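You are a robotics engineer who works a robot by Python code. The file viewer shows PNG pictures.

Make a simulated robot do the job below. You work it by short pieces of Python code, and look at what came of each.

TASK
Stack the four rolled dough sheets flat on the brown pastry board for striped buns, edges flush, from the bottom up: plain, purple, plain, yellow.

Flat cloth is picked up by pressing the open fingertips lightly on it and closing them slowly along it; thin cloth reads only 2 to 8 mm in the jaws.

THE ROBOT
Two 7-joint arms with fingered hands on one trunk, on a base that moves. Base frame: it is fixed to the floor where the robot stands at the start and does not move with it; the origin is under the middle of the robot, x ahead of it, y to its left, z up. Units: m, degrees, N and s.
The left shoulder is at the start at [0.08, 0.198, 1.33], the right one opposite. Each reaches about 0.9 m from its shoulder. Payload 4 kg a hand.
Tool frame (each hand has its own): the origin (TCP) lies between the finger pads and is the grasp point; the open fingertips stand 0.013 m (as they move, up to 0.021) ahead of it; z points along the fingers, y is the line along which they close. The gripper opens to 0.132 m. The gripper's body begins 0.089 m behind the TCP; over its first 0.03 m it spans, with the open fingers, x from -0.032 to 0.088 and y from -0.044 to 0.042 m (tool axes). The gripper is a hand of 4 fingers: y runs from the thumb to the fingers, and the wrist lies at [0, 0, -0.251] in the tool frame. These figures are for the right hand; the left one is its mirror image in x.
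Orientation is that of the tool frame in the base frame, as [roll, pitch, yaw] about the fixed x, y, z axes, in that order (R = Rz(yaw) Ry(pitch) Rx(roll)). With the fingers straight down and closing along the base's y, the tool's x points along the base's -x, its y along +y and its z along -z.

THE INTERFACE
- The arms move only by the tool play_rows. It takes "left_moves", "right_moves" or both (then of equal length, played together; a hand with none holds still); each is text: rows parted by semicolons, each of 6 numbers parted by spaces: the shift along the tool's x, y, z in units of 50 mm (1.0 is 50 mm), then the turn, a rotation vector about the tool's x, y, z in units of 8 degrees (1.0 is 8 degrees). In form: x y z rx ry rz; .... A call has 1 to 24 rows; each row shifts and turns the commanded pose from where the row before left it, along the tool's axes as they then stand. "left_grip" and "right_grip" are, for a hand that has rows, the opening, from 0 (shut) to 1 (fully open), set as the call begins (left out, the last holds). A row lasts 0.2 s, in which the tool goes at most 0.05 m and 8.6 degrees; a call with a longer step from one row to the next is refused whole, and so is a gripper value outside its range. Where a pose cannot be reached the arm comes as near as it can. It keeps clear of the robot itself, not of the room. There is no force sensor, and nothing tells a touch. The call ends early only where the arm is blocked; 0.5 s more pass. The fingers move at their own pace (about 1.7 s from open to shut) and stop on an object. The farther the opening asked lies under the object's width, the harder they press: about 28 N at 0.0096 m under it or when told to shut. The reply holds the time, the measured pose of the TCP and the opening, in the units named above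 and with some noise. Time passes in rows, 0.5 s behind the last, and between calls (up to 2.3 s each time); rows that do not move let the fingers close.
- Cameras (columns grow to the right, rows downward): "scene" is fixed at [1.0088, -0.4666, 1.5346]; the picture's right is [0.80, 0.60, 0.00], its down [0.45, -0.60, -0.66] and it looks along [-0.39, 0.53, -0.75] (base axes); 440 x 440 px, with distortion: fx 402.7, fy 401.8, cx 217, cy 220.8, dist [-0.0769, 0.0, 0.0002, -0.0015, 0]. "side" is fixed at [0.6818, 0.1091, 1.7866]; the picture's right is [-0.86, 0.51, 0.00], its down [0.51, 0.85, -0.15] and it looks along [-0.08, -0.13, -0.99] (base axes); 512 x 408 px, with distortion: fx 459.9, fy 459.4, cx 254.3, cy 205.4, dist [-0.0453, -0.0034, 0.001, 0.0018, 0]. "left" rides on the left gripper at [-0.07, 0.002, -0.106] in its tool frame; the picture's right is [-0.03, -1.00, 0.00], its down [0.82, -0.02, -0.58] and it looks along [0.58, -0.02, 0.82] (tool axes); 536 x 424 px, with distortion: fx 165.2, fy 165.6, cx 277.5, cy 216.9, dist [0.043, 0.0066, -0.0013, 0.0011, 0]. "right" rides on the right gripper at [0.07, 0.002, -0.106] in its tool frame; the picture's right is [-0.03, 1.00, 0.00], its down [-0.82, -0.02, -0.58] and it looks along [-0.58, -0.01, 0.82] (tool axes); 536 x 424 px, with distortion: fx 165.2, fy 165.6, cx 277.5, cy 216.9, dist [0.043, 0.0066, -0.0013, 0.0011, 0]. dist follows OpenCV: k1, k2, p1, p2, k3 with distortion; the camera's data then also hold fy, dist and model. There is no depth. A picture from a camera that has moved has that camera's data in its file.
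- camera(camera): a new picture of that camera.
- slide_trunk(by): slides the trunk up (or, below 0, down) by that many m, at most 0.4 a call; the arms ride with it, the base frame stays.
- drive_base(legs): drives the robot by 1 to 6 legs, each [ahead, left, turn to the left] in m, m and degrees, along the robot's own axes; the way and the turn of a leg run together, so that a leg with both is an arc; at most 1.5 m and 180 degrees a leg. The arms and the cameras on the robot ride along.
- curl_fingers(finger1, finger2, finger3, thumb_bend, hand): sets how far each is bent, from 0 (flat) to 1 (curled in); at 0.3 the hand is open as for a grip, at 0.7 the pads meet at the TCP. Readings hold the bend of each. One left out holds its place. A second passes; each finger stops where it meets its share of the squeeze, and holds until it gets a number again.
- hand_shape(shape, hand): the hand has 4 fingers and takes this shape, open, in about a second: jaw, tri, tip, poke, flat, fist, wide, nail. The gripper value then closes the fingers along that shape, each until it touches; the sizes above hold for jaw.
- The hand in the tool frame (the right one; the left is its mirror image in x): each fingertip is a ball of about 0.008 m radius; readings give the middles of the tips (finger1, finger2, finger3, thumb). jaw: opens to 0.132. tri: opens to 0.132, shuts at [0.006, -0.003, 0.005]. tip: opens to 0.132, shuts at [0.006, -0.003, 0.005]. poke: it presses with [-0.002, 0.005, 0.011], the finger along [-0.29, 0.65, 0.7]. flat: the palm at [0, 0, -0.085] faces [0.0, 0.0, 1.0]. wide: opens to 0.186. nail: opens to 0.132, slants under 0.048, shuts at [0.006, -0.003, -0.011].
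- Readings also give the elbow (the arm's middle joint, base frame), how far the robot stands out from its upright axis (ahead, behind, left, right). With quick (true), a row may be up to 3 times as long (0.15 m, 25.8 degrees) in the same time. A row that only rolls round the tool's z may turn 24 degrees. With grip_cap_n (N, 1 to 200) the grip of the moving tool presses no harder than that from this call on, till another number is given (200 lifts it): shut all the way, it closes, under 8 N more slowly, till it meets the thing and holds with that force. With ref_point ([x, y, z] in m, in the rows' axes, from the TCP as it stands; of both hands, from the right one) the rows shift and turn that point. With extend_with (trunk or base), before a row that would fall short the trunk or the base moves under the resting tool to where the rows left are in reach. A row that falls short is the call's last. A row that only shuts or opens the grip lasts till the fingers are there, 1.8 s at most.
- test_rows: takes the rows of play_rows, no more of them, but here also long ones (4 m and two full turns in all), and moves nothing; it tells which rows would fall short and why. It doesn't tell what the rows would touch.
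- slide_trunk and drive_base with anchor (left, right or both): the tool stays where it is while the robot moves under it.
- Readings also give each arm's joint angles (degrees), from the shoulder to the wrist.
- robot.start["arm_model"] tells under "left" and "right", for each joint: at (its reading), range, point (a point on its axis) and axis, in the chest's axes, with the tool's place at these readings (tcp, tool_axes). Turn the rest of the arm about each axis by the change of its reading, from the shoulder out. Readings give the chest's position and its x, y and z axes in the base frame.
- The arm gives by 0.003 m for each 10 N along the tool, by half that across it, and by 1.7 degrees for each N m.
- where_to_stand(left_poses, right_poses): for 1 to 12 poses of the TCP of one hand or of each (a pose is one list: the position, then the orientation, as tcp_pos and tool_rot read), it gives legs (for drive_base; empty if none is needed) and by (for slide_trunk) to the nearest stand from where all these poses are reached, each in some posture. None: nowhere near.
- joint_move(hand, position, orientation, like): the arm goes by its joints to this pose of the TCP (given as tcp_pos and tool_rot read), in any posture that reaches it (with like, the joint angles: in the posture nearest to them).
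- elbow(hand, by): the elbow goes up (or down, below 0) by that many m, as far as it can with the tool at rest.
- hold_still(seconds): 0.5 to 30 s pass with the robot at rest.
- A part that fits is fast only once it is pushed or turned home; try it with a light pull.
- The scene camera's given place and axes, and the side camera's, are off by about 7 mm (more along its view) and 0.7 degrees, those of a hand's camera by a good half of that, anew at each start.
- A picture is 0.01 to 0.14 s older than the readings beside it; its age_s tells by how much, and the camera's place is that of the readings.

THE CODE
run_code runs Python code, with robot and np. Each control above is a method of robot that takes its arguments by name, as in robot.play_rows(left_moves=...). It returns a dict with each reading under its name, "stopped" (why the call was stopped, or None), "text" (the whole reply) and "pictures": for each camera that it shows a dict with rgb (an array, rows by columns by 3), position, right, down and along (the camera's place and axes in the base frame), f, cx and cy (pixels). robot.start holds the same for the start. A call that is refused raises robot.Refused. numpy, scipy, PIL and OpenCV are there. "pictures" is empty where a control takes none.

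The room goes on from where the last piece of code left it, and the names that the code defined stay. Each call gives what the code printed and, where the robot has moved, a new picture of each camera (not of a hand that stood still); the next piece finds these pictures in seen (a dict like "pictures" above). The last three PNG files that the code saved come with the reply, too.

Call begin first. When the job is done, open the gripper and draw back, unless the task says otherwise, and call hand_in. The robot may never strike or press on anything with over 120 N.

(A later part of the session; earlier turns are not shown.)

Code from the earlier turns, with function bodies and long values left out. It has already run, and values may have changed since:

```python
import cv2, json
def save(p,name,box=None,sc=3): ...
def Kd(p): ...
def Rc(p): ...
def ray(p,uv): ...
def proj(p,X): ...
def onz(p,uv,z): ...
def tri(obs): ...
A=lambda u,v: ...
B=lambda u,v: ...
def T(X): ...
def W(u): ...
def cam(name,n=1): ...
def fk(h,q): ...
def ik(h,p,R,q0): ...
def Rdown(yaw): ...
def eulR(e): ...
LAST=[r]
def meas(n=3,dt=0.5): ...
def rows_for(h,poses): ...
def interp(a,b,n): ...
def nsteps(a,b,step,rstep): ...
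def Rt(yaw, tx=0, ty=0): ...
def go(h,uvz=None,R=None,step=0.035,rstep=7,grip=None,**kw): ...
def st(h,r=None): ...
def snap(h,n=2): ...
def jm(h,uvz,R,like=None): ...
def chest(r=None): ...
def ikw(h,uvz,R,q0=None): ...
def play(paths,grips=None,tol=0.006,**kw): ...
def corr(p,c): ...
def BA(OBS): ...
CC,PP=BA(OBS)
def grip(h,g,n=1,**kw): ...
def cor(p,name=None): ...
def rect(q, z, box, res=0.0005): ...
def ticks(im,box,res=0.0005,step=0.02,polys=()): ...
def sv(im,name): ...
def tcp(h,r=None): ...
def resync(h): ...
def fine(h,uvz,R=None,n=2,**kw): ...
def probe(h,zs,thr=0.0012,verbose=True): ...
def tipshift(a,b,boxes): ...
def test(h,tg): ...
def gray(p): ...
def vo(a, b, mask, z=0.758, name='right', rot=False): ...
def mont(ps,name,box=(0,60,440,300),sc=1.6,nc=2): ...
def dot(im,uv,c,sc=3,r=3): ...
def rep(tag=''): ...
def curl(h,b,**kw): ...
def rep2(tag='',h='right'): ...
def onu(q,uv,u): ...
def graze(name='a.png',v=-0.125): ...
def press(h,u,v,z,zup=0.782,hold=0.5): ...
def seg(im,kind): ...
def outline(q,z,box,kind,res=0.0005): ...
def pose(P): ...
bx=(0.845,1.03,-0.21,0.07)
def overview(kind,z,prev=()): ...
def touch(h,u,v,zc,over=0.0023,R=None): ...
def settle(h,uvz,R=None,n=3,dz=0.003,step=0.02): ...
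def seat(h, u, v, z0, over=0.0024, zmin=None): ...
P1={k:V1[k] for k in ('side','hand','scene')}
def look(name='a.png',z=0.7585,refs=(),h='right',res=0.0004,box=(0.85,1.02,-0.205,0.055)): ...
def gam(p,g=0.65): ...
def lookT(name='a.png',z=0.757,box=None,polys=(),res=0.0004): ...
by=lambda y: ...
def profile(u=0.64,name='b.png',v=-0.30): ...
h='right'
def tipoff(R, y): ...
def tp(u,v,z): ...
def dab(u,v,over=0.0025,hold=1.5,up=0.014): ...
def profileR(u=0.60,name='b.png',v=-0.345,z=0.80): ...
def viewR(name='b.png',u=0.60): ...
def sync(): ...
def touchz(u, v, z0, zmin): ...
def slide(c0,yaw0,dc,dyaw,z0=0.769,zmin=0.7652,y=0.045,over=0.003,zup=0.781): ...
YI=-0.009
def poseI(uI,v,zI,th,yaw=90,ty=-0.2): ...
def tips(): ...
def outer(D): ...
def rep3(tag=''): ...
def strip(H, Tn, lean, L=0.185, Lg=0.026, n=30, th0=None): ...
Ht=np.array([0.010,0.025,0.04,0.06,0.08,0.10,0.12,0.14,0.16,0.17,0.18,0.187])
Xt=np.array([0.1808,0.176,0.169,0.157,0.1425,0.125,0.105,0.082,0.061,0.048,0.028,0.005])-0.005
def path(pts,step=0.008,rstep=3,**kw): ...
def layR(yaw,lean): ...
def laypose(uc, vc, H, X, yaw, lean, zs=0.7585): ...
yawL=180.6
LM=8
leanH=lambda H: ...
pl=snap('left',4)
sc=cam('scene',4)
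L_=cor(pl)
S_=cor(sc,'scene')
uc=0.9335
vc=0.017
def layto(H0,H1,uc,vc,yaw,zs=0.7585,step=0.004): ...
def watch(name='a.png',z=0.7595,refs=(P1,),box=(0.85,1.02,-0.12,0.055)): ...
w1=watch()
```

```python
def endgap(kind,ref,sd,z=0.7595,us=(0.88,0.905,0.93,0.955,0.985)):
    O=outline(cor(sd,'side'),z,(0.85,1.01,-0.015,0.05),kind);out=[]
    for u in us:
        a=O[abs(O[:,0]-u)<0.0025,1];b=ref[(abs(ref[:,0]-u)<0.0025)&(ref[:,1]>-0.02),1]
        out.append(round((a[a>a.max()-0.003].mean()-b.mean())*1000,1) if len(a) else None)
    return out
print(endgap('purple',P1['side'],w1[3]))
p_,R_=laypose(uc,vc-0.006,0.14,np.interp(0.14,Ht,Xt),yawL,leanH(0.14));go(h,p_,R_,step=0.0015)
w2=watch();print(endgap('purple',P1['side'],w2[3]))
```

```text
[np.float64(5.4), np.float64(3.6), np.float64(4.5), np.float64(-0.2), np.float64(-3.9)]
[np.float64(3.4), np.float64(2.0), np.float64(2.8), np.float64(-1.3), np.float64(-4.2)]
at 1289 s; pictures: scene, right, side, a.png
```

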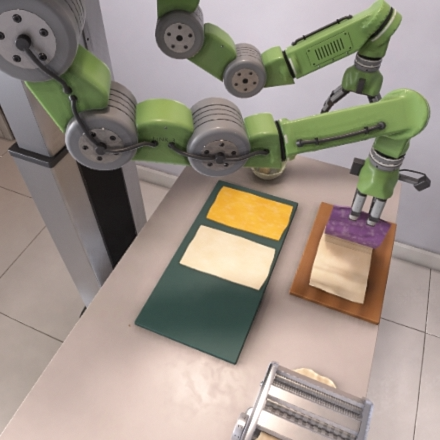

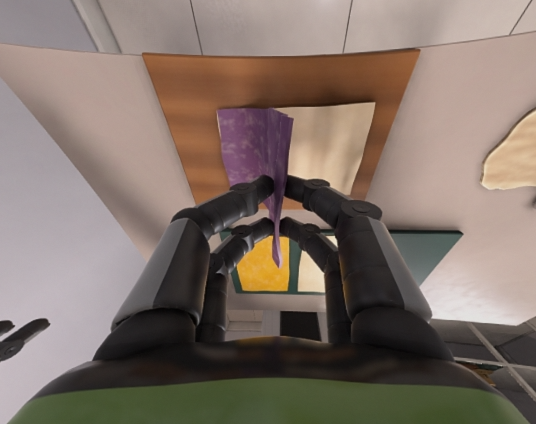

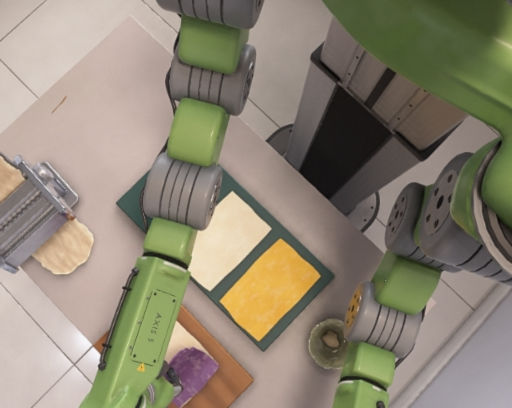

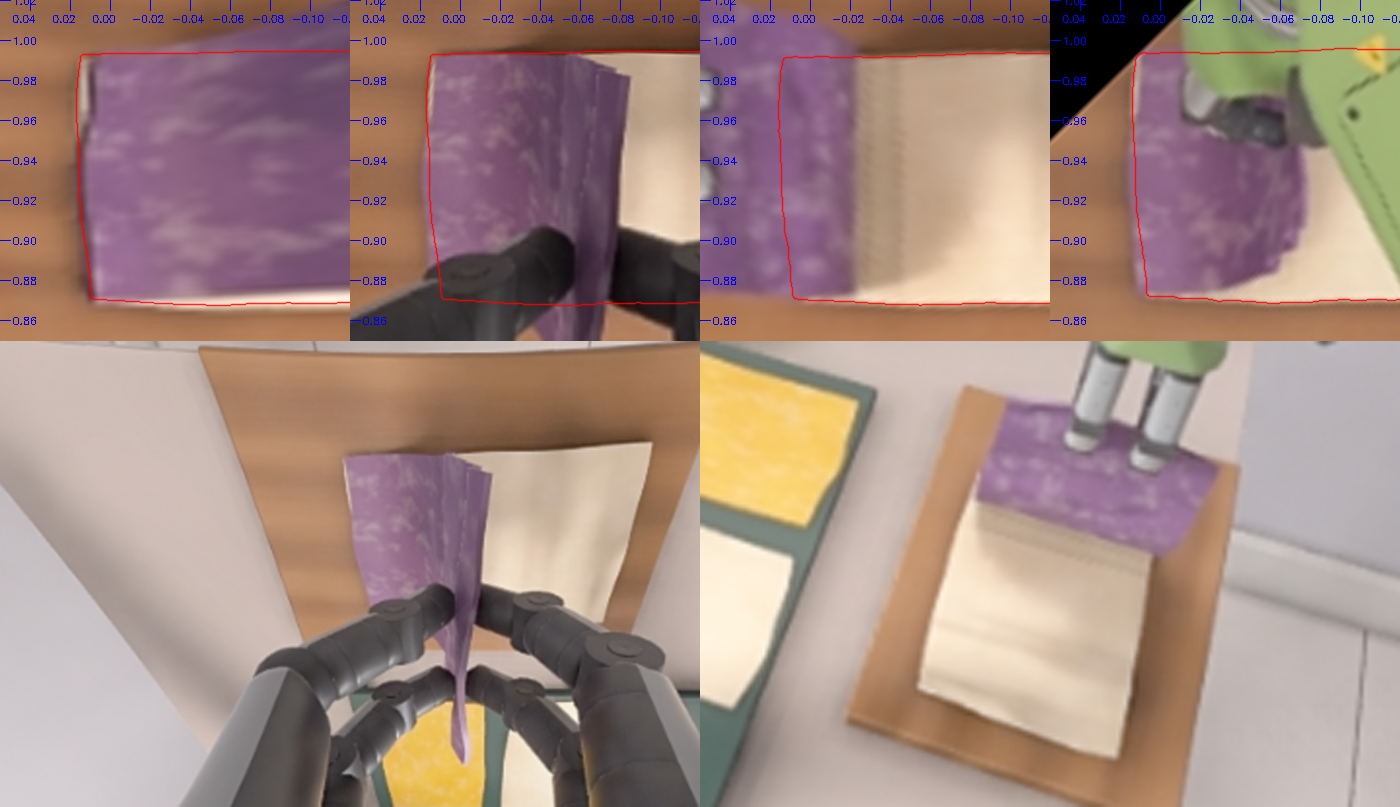

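```python
layto(0.14,0.06,uc,0.015,yawL);st(h)
w3=watch(box=(0.85,1.02,-0.12,0.055));print(endgap('purple',P1['side'],w3[3]))
```

```text
right t 1295.5 uvz [ 0.9345 -0.1368  0.8244] err mm [-0.6  0.8  0.9] rot err [0.4 0.  0.1] w 0.002 q [ -19.    9.   42.   43.  152.  112. -107.]
[np.float64(2.9), np.float64(1.1), np.float64(2.5), np.float64(-1.7), np.float64(-4.7)]
at 1298 s; pictures: scene, right, side, a.png
```

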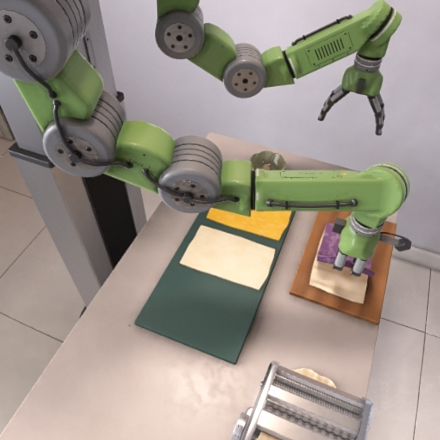

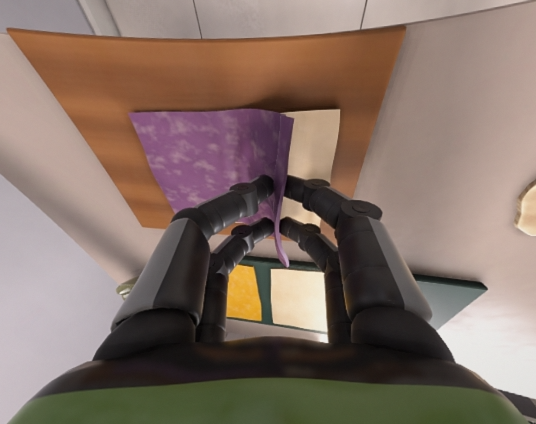

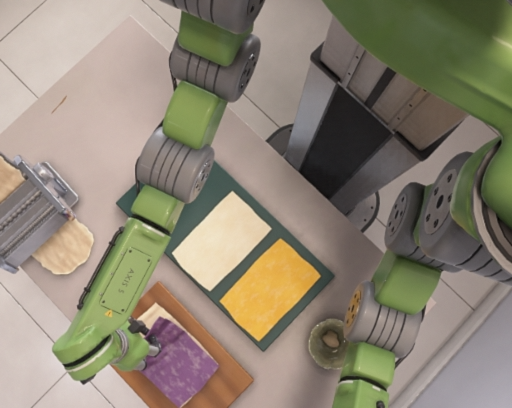

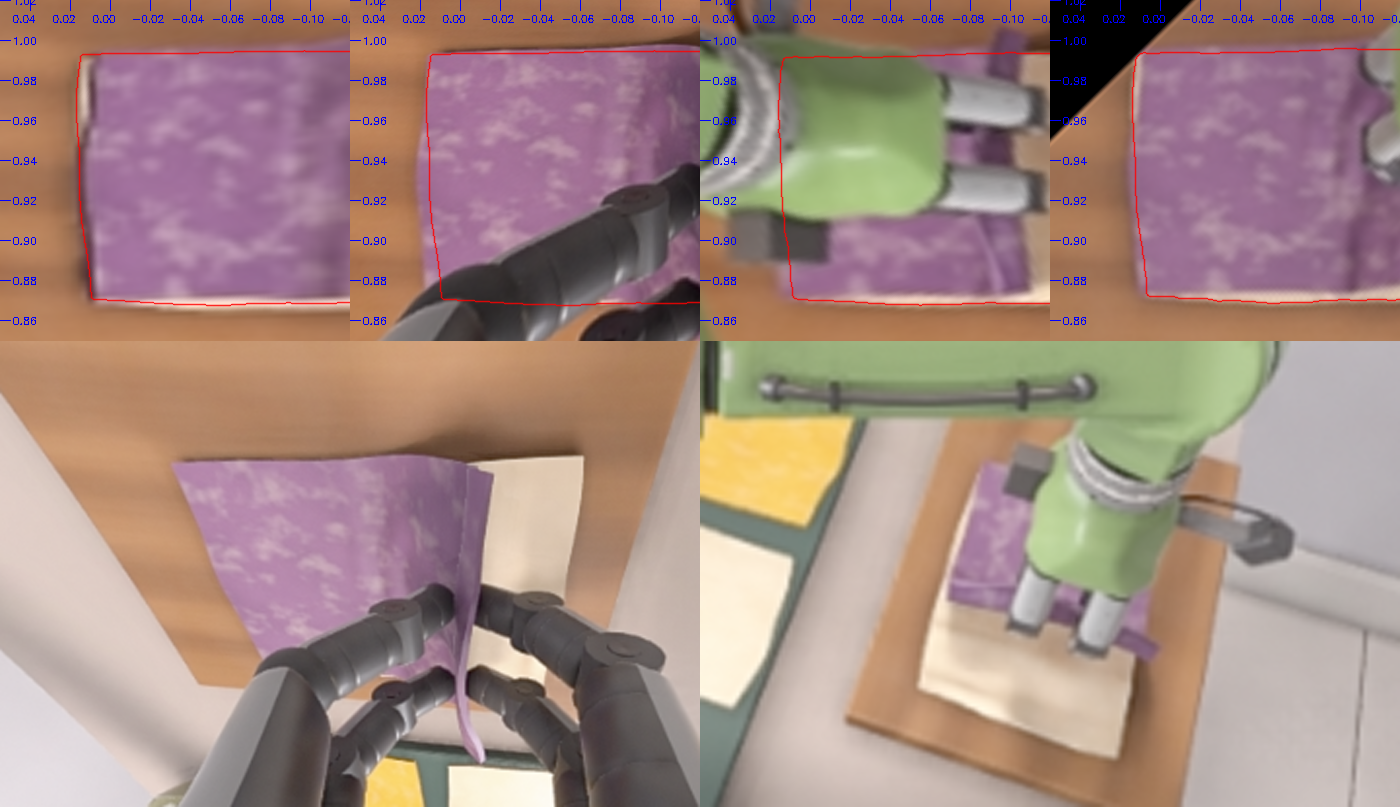

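```python
SEQ=[]
uc=0.9325;yw=180.2
path([laypose(uc,0.014,0.04,np.interp(0.04,Ht,Xt),yw,8),laypose(uc,0.013,0.025,np.interp(0.025,Ht,Xt),yw,8)],step=0.003,rstep=1);rep3('25')
path([laypose(uc,0.012,0.013,np.interp(0.013,Ht,Xt),yw,5)],step=0.002,rstep=1);rep3('13');print(tcp(h))
curl(h,0.69,finger1=0.66,finger2=0.66);rep3('o1')
curl(h,0.69,finger1=0.50,finger2=0.50);rep3('o2')
mont([gam(p) for p in SEQ],'a.png',(130,80,400,290),2.5,2)
```

```text
25 1301.0 w 0.002 u [0.9522 0.9161 0.9162 0.9525] z [0.7824 0.7832 0.7859 0.785 ] [0.7, 0.7, 0.7, 0.7]
13 1302.8 w 0.0021 u [0.953  0.9169 0.9169 0.9533] z [0.7715 0.7721 0.7739 0.7732] [0.7, 0.7, 0.7, 0.7]
[ 0.9348 -0.1638  0.7775]
o1 1303.7 w 0.0089 u [0.9522 0.9165 0.9166 0.9532] z [0.771  0.7706 0.7733 0.7732] [0.66, 0.66, 0.69, 0.68]
o2 1304.8 w 0.0347 u [0.9528 0.9166 0.9166 0.9532] z [0.7685 0.7685 0.7733 0.7732] [0.5, 0.5, 0.69, 0.68]
at 1305 s; pictures: scene, right, side, a.png
```

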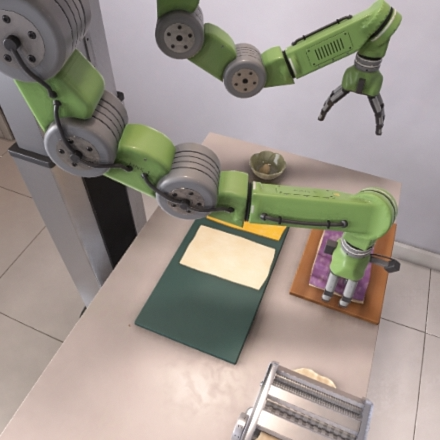

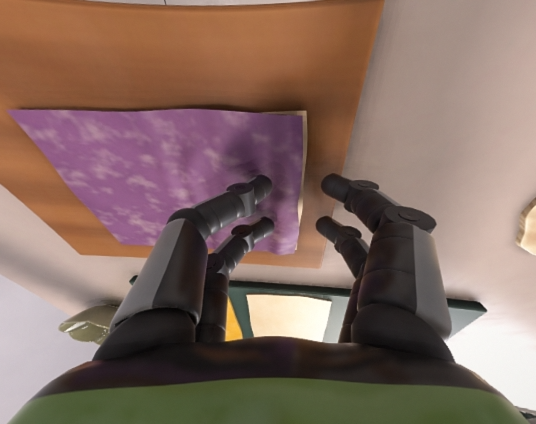

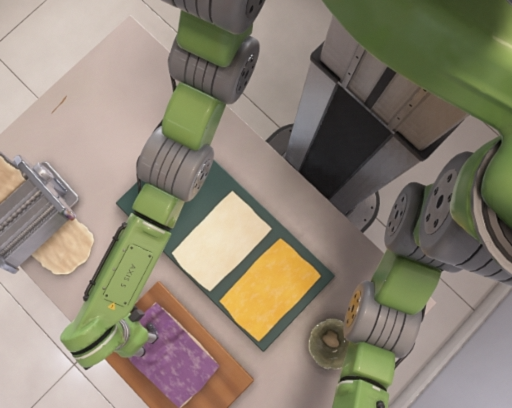

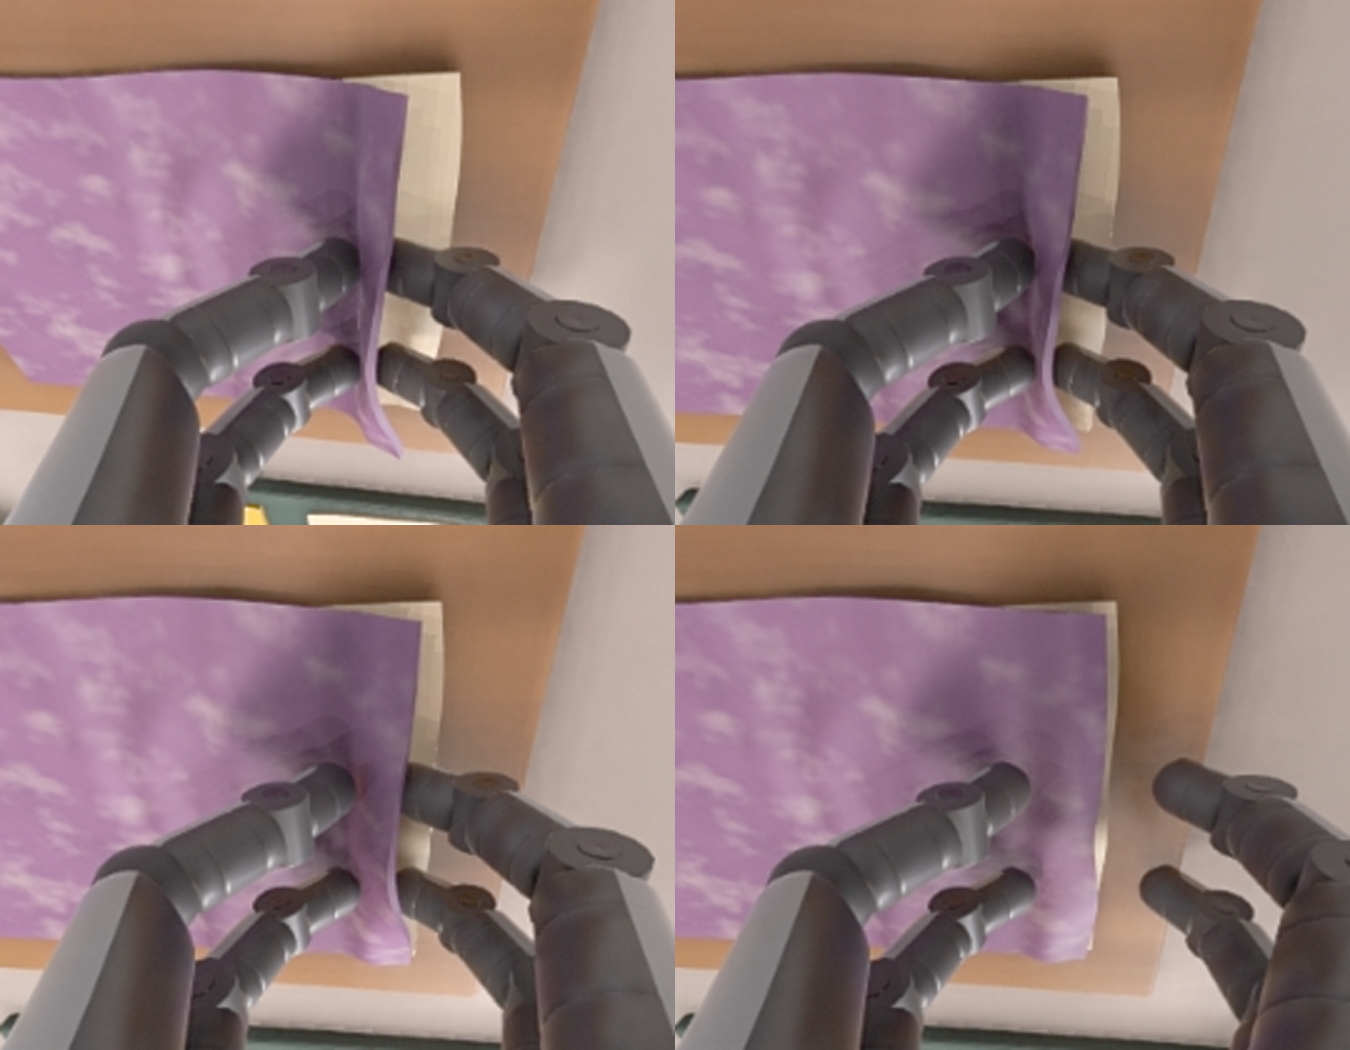

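```python
go(h,[0.9348,-0.1638,0.80],step=0.005);go(h,[0.92,-0.13,0.85],Rt(180),grip=1.0,step=0.015)
P2=overview('purple',0.7595,[P1])
go(h,[0.82,-0.20,0.89],Rt(45));go(h,[0.90,-0.13,0.87],Rt(0))
g=graze();pp=gam(g);pp['rgb']=pp['rgb'][::-1,::-1];save(pp,'a.png',(60,200,440,360),3.5)
go(h,[0.885,-0.125,0.87]);go(h,[0.88,-0.13,0.87],Rt(0))
```

```text
side [ 0.9357 -0.0861] 90.81 23800 [ 0.875   0.009   0.993   0.0085  0.9955 -0.179   0.8755 -0.1805]
scene [ 0.9336 -0.0817] 90.87 23455 [ 0.8735  0.0115  0.99    0.0115  0.9925 -0.175   0.8745 -0.176 ]
hand [ 0.9319 -0.0834] 90.0 25061 [ 0.87    0.0145  0.992   0.0135  0.992  -0.1805  0.8695 -0.18  ]
at 1326 s; pictures: scene, right, side, c.png, a.png
```

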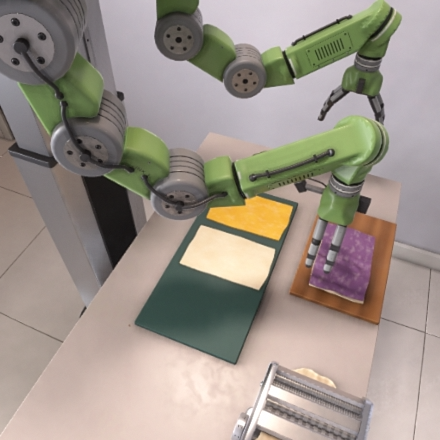

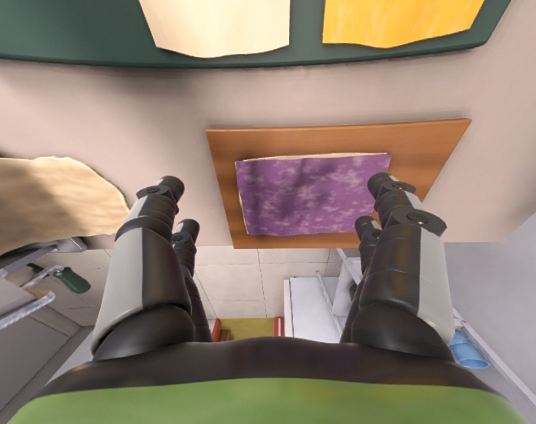

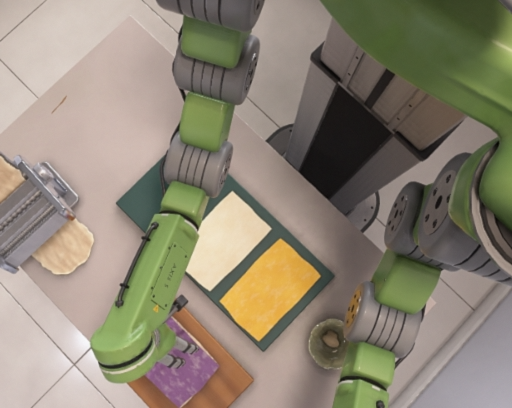

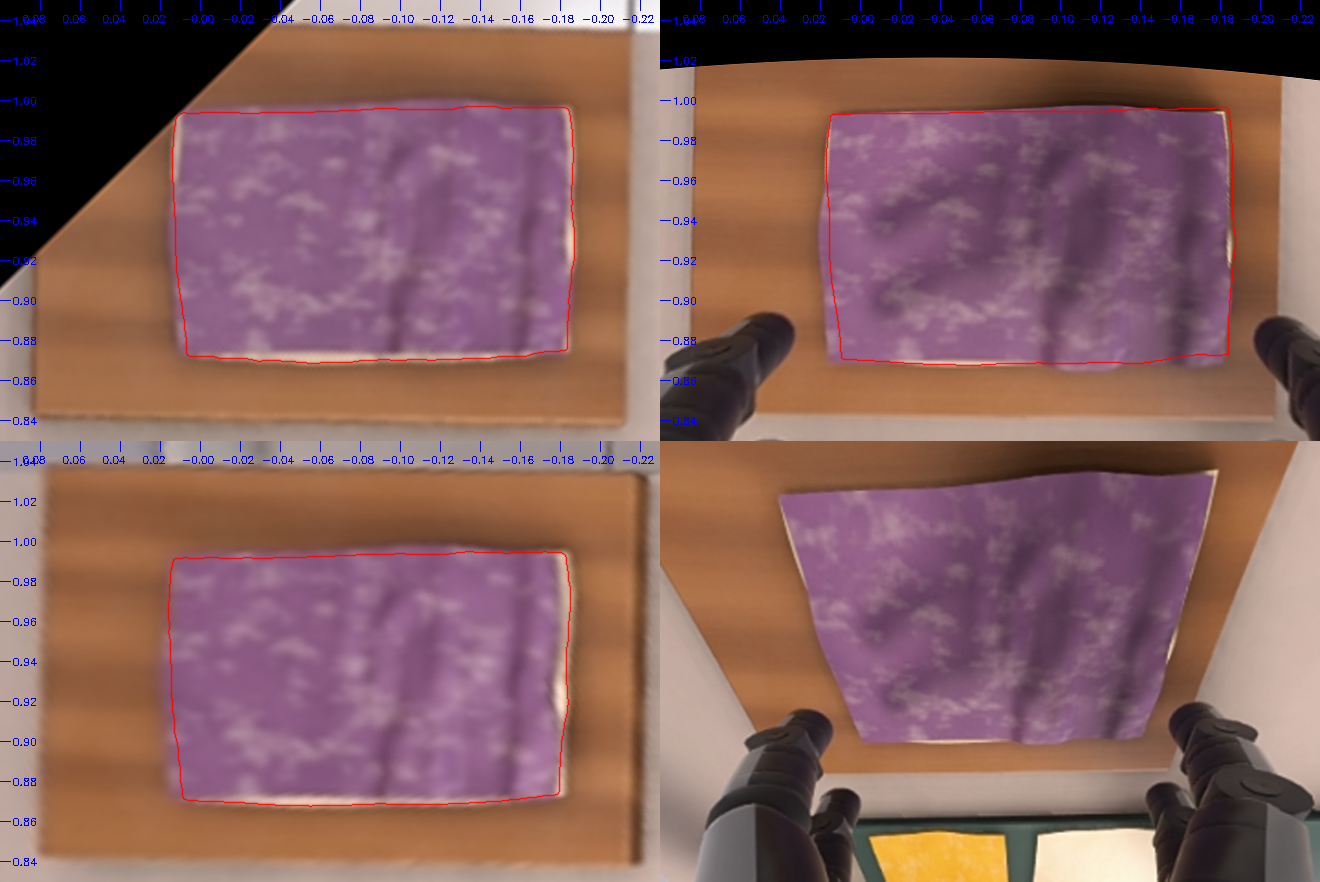

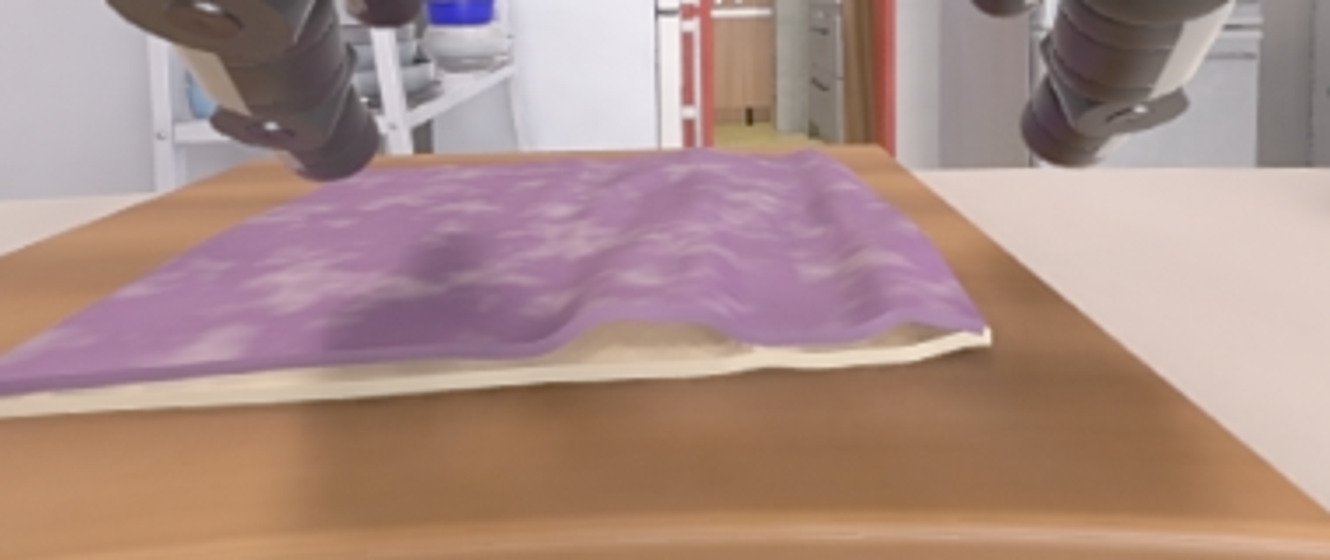

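```python
SEQ=[]
go(h,[0.897,-0.108,0.81],Rt(0),grip=0.1,step=0.02);curl(h,by(0.0125))
print(settle(h,[0.897,-0.108,0.786],Rt(0,0,-0.2)))
press(h,0.897,-0.108,0.7700,zup=0.786,hold=20)
press(h,0.897,-0.160,0.7700,zup=0.786,hold=8)
mont([gam(p) for p in SEQ],'b.png',(130,80,400,290),2.5,2)
go(h,[0.90,-0.13,0.87],Rt(0),grip=1.0)
g=graze();pp=gam(g);pp['rgb']=pp['rgb'][::-1,::-1];save(pp,'a.png',(60,200,440,360),3.5)
go(h,[0.885,-0.125,0.87]);go(h,[0.88,-0.13,0.87],Rt(0))
```

```text
[ 0.69  1.1  -1.63  0.03 -0.07  0.17]
press 0.897 -0.108 0.77 -> [ 0.8973 -0.1089  0.7724]
press 0.897 -0.16 0.77 -> [ 0.8959 -0.1603  0.7741]
at 1377 s; pictures: scene, side, b.png, a.png
```

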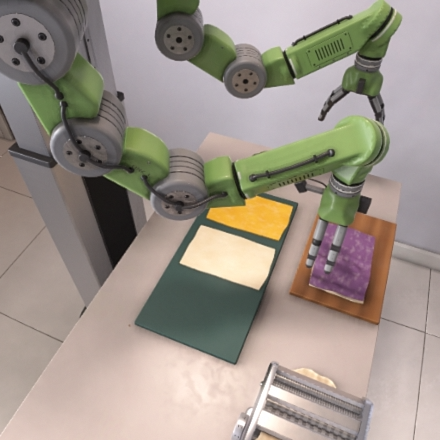

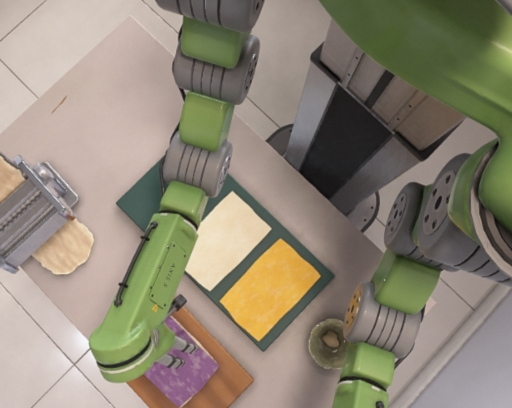

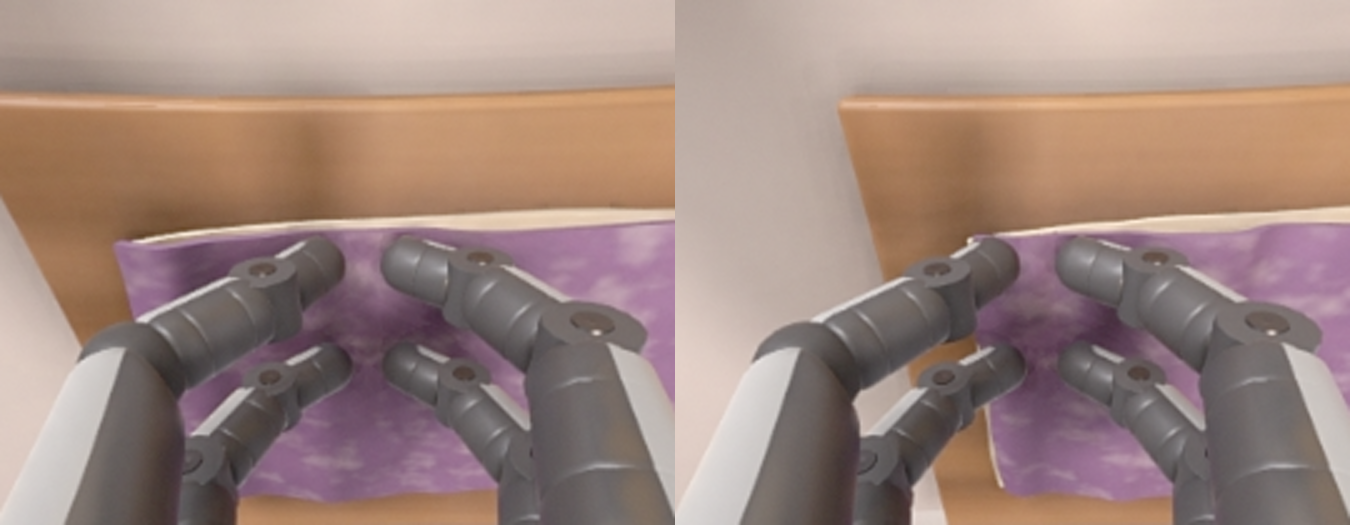

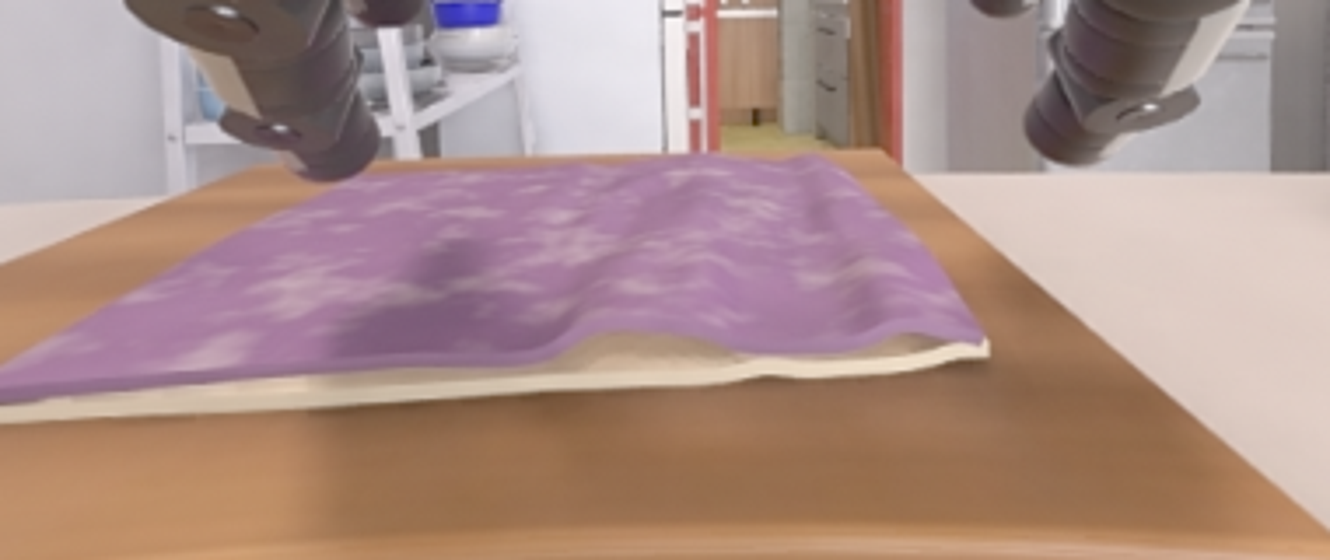

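```python
go(h,[0.84,-0.17,0.88],Rt(60));go(h,[0.80,-0.16,0.87],Rt(90))
r=robot.drive_base(legs=[[-0.145,0,0]]);print(r['stopped']);sync()
def traylook(vs,kind,u=0.645,name='a.png'):
    go(h,[u,vs+0.047,0.84],Rt(90),grip=1.0,step=0.02)
    box=(0.52,0.80,vs-0.09,vs+0.09);p,sd,sc=lookT(name,0.7555,box)
    bo=(0.53,0.795,vs-0.074,vs+0.074)
    q=cor(p);im=rect(q,0.7555,bo,0.0005);Rr_,Gg,Bb=[cv2.GaussianBlur(im[...,k],(0,0),1.0) for k in range(3)]
    mk=((Rr_>200)&(Gg>175)&(Rr_-Bb>20)) if kind=='plain' else seg(im,'yellow')
    mk=cv2.morphologyEx(mk.astype(np.uint8),cv2.MORPH_CLOSE,np.ones((5,5)))
    cs,_=cv2.findContours(mk,cv2.RETR_EXTERNAL,cv2.CHAIN_APPROX_NONE);c=max(cs,key=cv2.contourArea)[:,0].astype(float)
    O=np.c_[bo[1]-c[:,1]*0.0005,bo[3]-c[:,0]*0.0005];ps=pose(O);print(ps)
    print('edge',[round(O[(abs(O[:,1]-v)<0.002)&(O[:,0]<0.62),0].mean(),4) for v in ps['c'][1]+np.array([0.018,0,-0.018])])
    sv(ticks(im,bo,0.0005,polys=[(O,(255,0,0))]),'b.png');return O,ps
O,ps=traylook(-0.1755,'plain')
```

```text
None
chest [ 0.2513 -0.1341  1.3263] elbow [ 0.3895 -0.2998  1.0457]
right t 1384.3 uvz [ 0.6546 -0.1598  0.8695] err mm [-0.2 -0.   0.1] rot err [ 0. -0.  0.] w 0.1308 q [-28. -17.  49.  79. 122. 146. -30.]
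{'c': array([ 0.6913, -0.1873]), 'ang': np.float64(6.019599454141241), 'area': 15888.5, 'corners': array([[ 0.778 , -0.124 ],
       [ 0.7765, -0.2345],
       [ 0.581 , -0.236 ],
       [ 0.581 , -0.12  ]])}
edge [np.float64(0.5883), np.float64(0.5926), np.float64(0.5805)]
at 1386 s; pictures: scene, right, left, side, a.png, b.png
```

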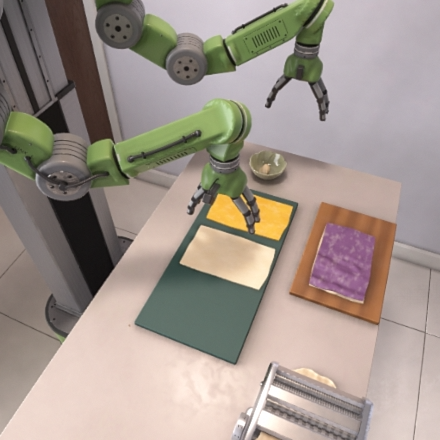

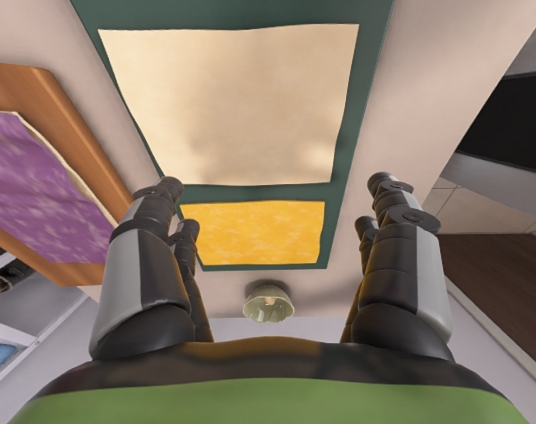

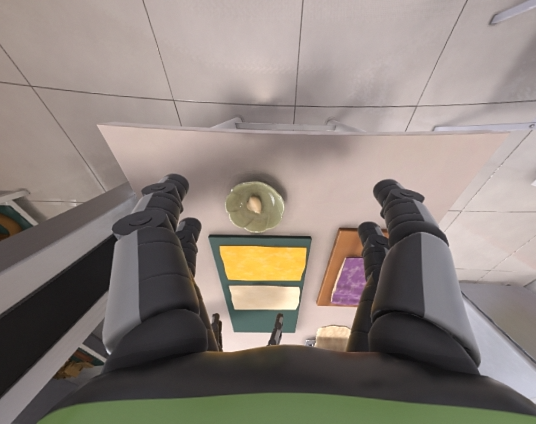

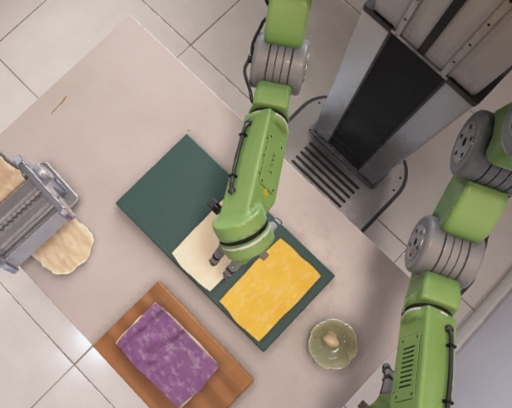

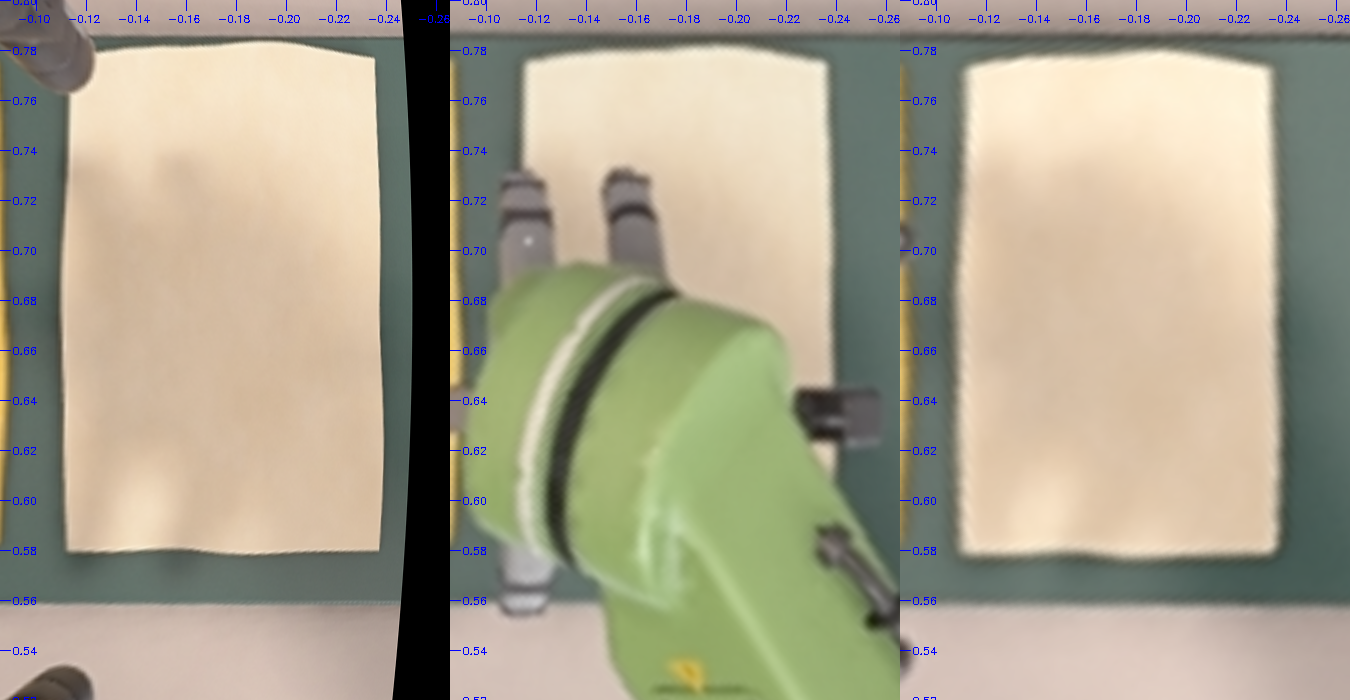

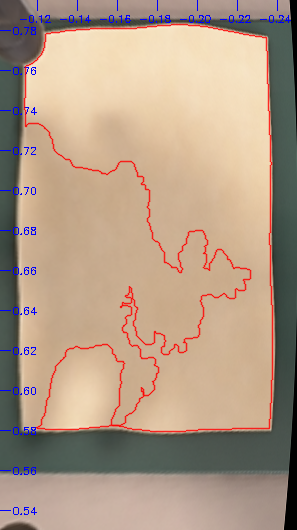

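```python
def traylook(vs,kind,u=0.63,name='a.png'):
    go(h,[u,vs+0.047,0.84],Rt(90),grip=1.0,step=0.02)
    box=(0.52,0.80,vs-0.09,vs+0.09);p=snap(h,3)
    bo=(0.53,0.795,vs-0.072,vs+0.074)
    q=cor(p);im=rect(q,0.7555,bo,0.0005);Rr_,Gg,Bb=[cv2.GaussianBlur(im[...,k],(0,0),1.0) for k in range(3)]
    mk=((Rr_>140)&(Gg-Bb>19)) if kind=='plain' else seg(im,'yellow')
    mk=cv2.morphologyEx(mk.astype(np.uint8),cv2.MORPH_OPEN,np.ones((3,3)))
    cs,_=cv2.findContours(mk,cv2.RETR_EXTERNAL,cv2.CHAIN_APPROX_NONE);c=max(cs,key=cv2.contourArea)[:,0].astype(float)
    O=np.c_[bo[1]-c[:,1]*0.0005,bo[3]-c[:,0]*0.0005];ps=pose(O);print(ps)
    print('edge',[round(O[(abs(O[:,1]-v)<0.002)&(O[:,0]<0.62),0].mean(),4) for v in ps['c'][1]+np.array([0.018,0,-0.018])])
    sv(ticks(rect(q,0.7555,box,0.0004),box,0.0004,polys=[(O,(255,0,0))]),name);return O,ps
SEQ=[]
slide([0.675,-0.1745],90.0,[-0.031,0.0],0.0)
O,ps=traylook(-0.1745,'plain')
```

```text
cmd 0.7690 meas 0.7692
  cmd 0.7680 meas 0.7689
  cmd 0.7670 meas 0.7681
  cmd 0.7660 meas 0.7679
  cmd 0.7650 meas 0.7678
slid 1401.8 w 0.0744 [ 0.6457 -0.1745  0.7679] [0.0042 0.0053 0.005  0.0045] [ 0.0437  0.0438 -0.0479 -0.0472] [0.49, 0.48, 0.46, 0.47]
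{'c': array([ 0.651, -0.174]), 'ang': np.float64(0.09174164952447358), 'area': 25126.0, 'corners': array([[ 0.744 , -0.1125],
       [ 0.749 , -0.233 ],
       [ 0.552 , -0.236 ],
       [ 0.552 , -0.1135]])}
edge [np.float64(0.5524), np.float64(0.5501), np.float64(0.55)]
at 1406 s; pictures: scene, right, side, a.png
```

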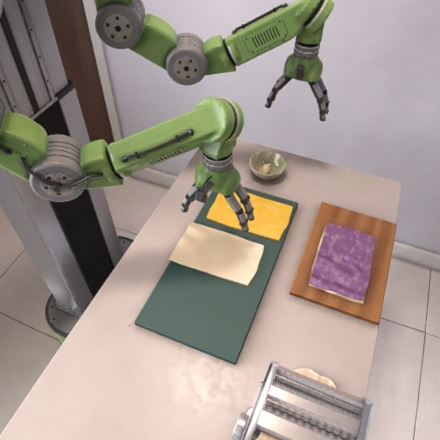

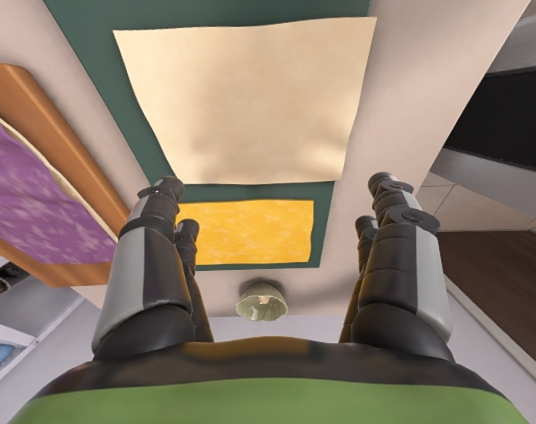

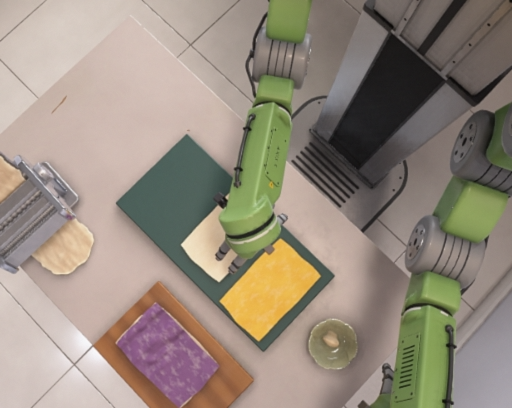

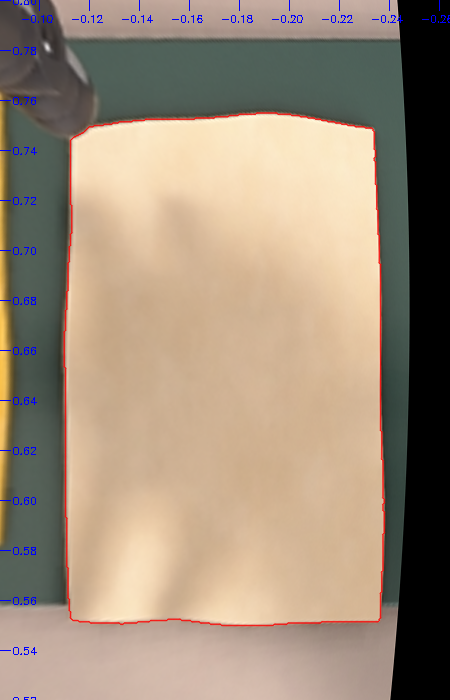

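```python
SEQ=[]
uI=0.578;vP=-0.174;yw=90.1
def outer2(D,d2=0.0): LAST[0]=robot.curl_fingers(hand=h,finger1=by(D+YI),finger2=by(D-d2+YI))
def approach(uI,vP,yw):
    go(h,*poseI(uI,vP,0.795,19,yw),grip=0.3,step=0.012,rstep=3)
    curl(h,by(YI),finger1=by(0.033),finger2=by(0.033))
    print(settle(h,*poseI(uI,vP,0.772,19,yw)));rep3('above')
    go(h,*poseI(uI,vP,0.765,18.5,yw),step=0.002)
    go(h,*poseI(uI,vP,0.7612,18.0,yw),step=0.001);LAST[0]=robot.hold_still(seconds=0.5);rep3('down')
approach(uI,vP,yw)
outer2(0.0385,0.001);go(h,*poseI(uI,vP,0.7612,20.3,yw),step=0.001,rstep=1);rep3('close')
mont([gam(p,1) for p in SEQ],'a.png',(250,140,360,250),4.1,3)
```

```text
[-0.65 -0.07 -0.63  0.03 -0.09  0.35]
above 1411.6 w 0.0292 u [0.5377 0.5376 0.5797 0.5798] z [0.7583 0.759  0.7722 0.7728] [0.54, 0.54, 0.69, 0.68]
down 1414.2 w 0.0291 u [0.5376 0.5376 0.5799 0.5799] z [0.7497 0.7504 0.763  0.7634] [0.54, 0.54, 0.68, 0.68]
close 1416.0 w 0.0259 u [0.5382 0.5401 0.5768 0.5772] z [0.7488 0.7483 0.7623 0.7625] [0.56, 0.57, 0.69, 0.68]
at 1416 s; pictures: scene, right, side, a.png
```

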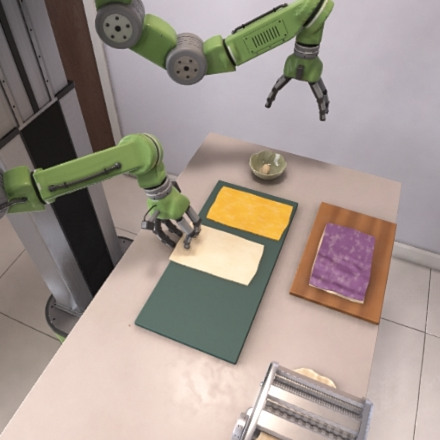

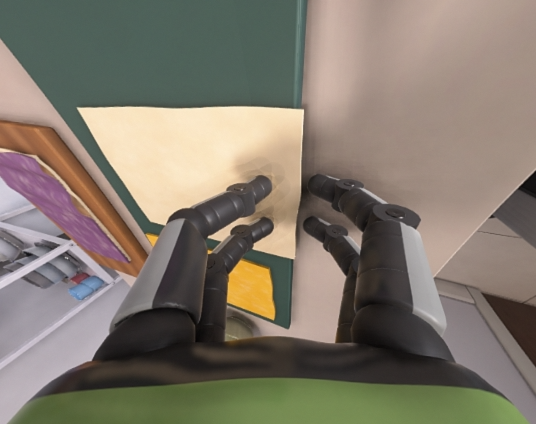

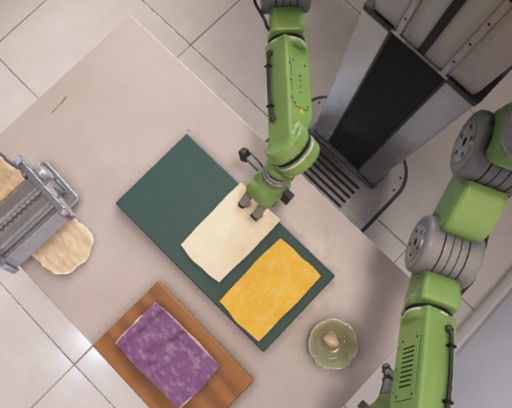

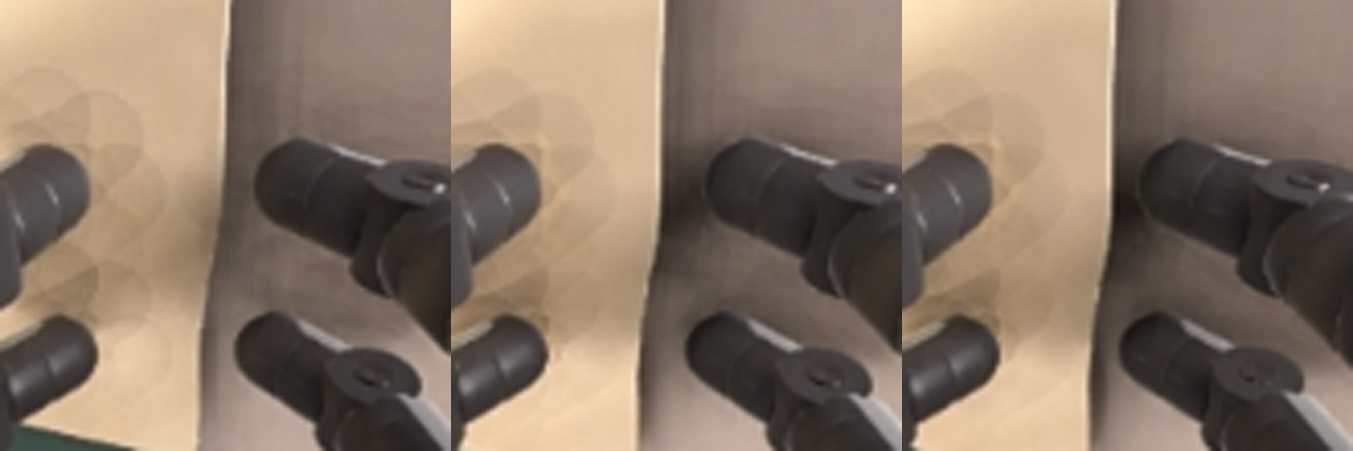

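```python
SEQ=[]
outer2(0.0345,0.0012);go(h,*poseI(uI+0.0003,vP,0.7612,22.6,yw),step=0.001,rstep=1);rep3('close')
outer2(0.0325,0.0012);go(h,*poseI(uI+0.0005,vP,0.7612,23.6,yw),step=0.001,rstep=1);rep3('close')
mont([gam(p,0.85) for p in SEQ],'a.png',(250,140,360,250),6,2)
```

```text
close 1418.3 w 0.0211 u [0.5467 0.5469 0.579  0.5794] z [0.7487 0.7496 0.7628 0.763 ] [0.59, 0.6, 0.69, 0.68]
close 1419.9 w 0.02 u [0.5467 0.5485 0.5791 0.5794] z [0.7493 0.7506 0.7627 0.763 ] [0.59, 0.61, 0.69, 0.68]
at 1420 s; pictures: scene, right, side, a.png
```

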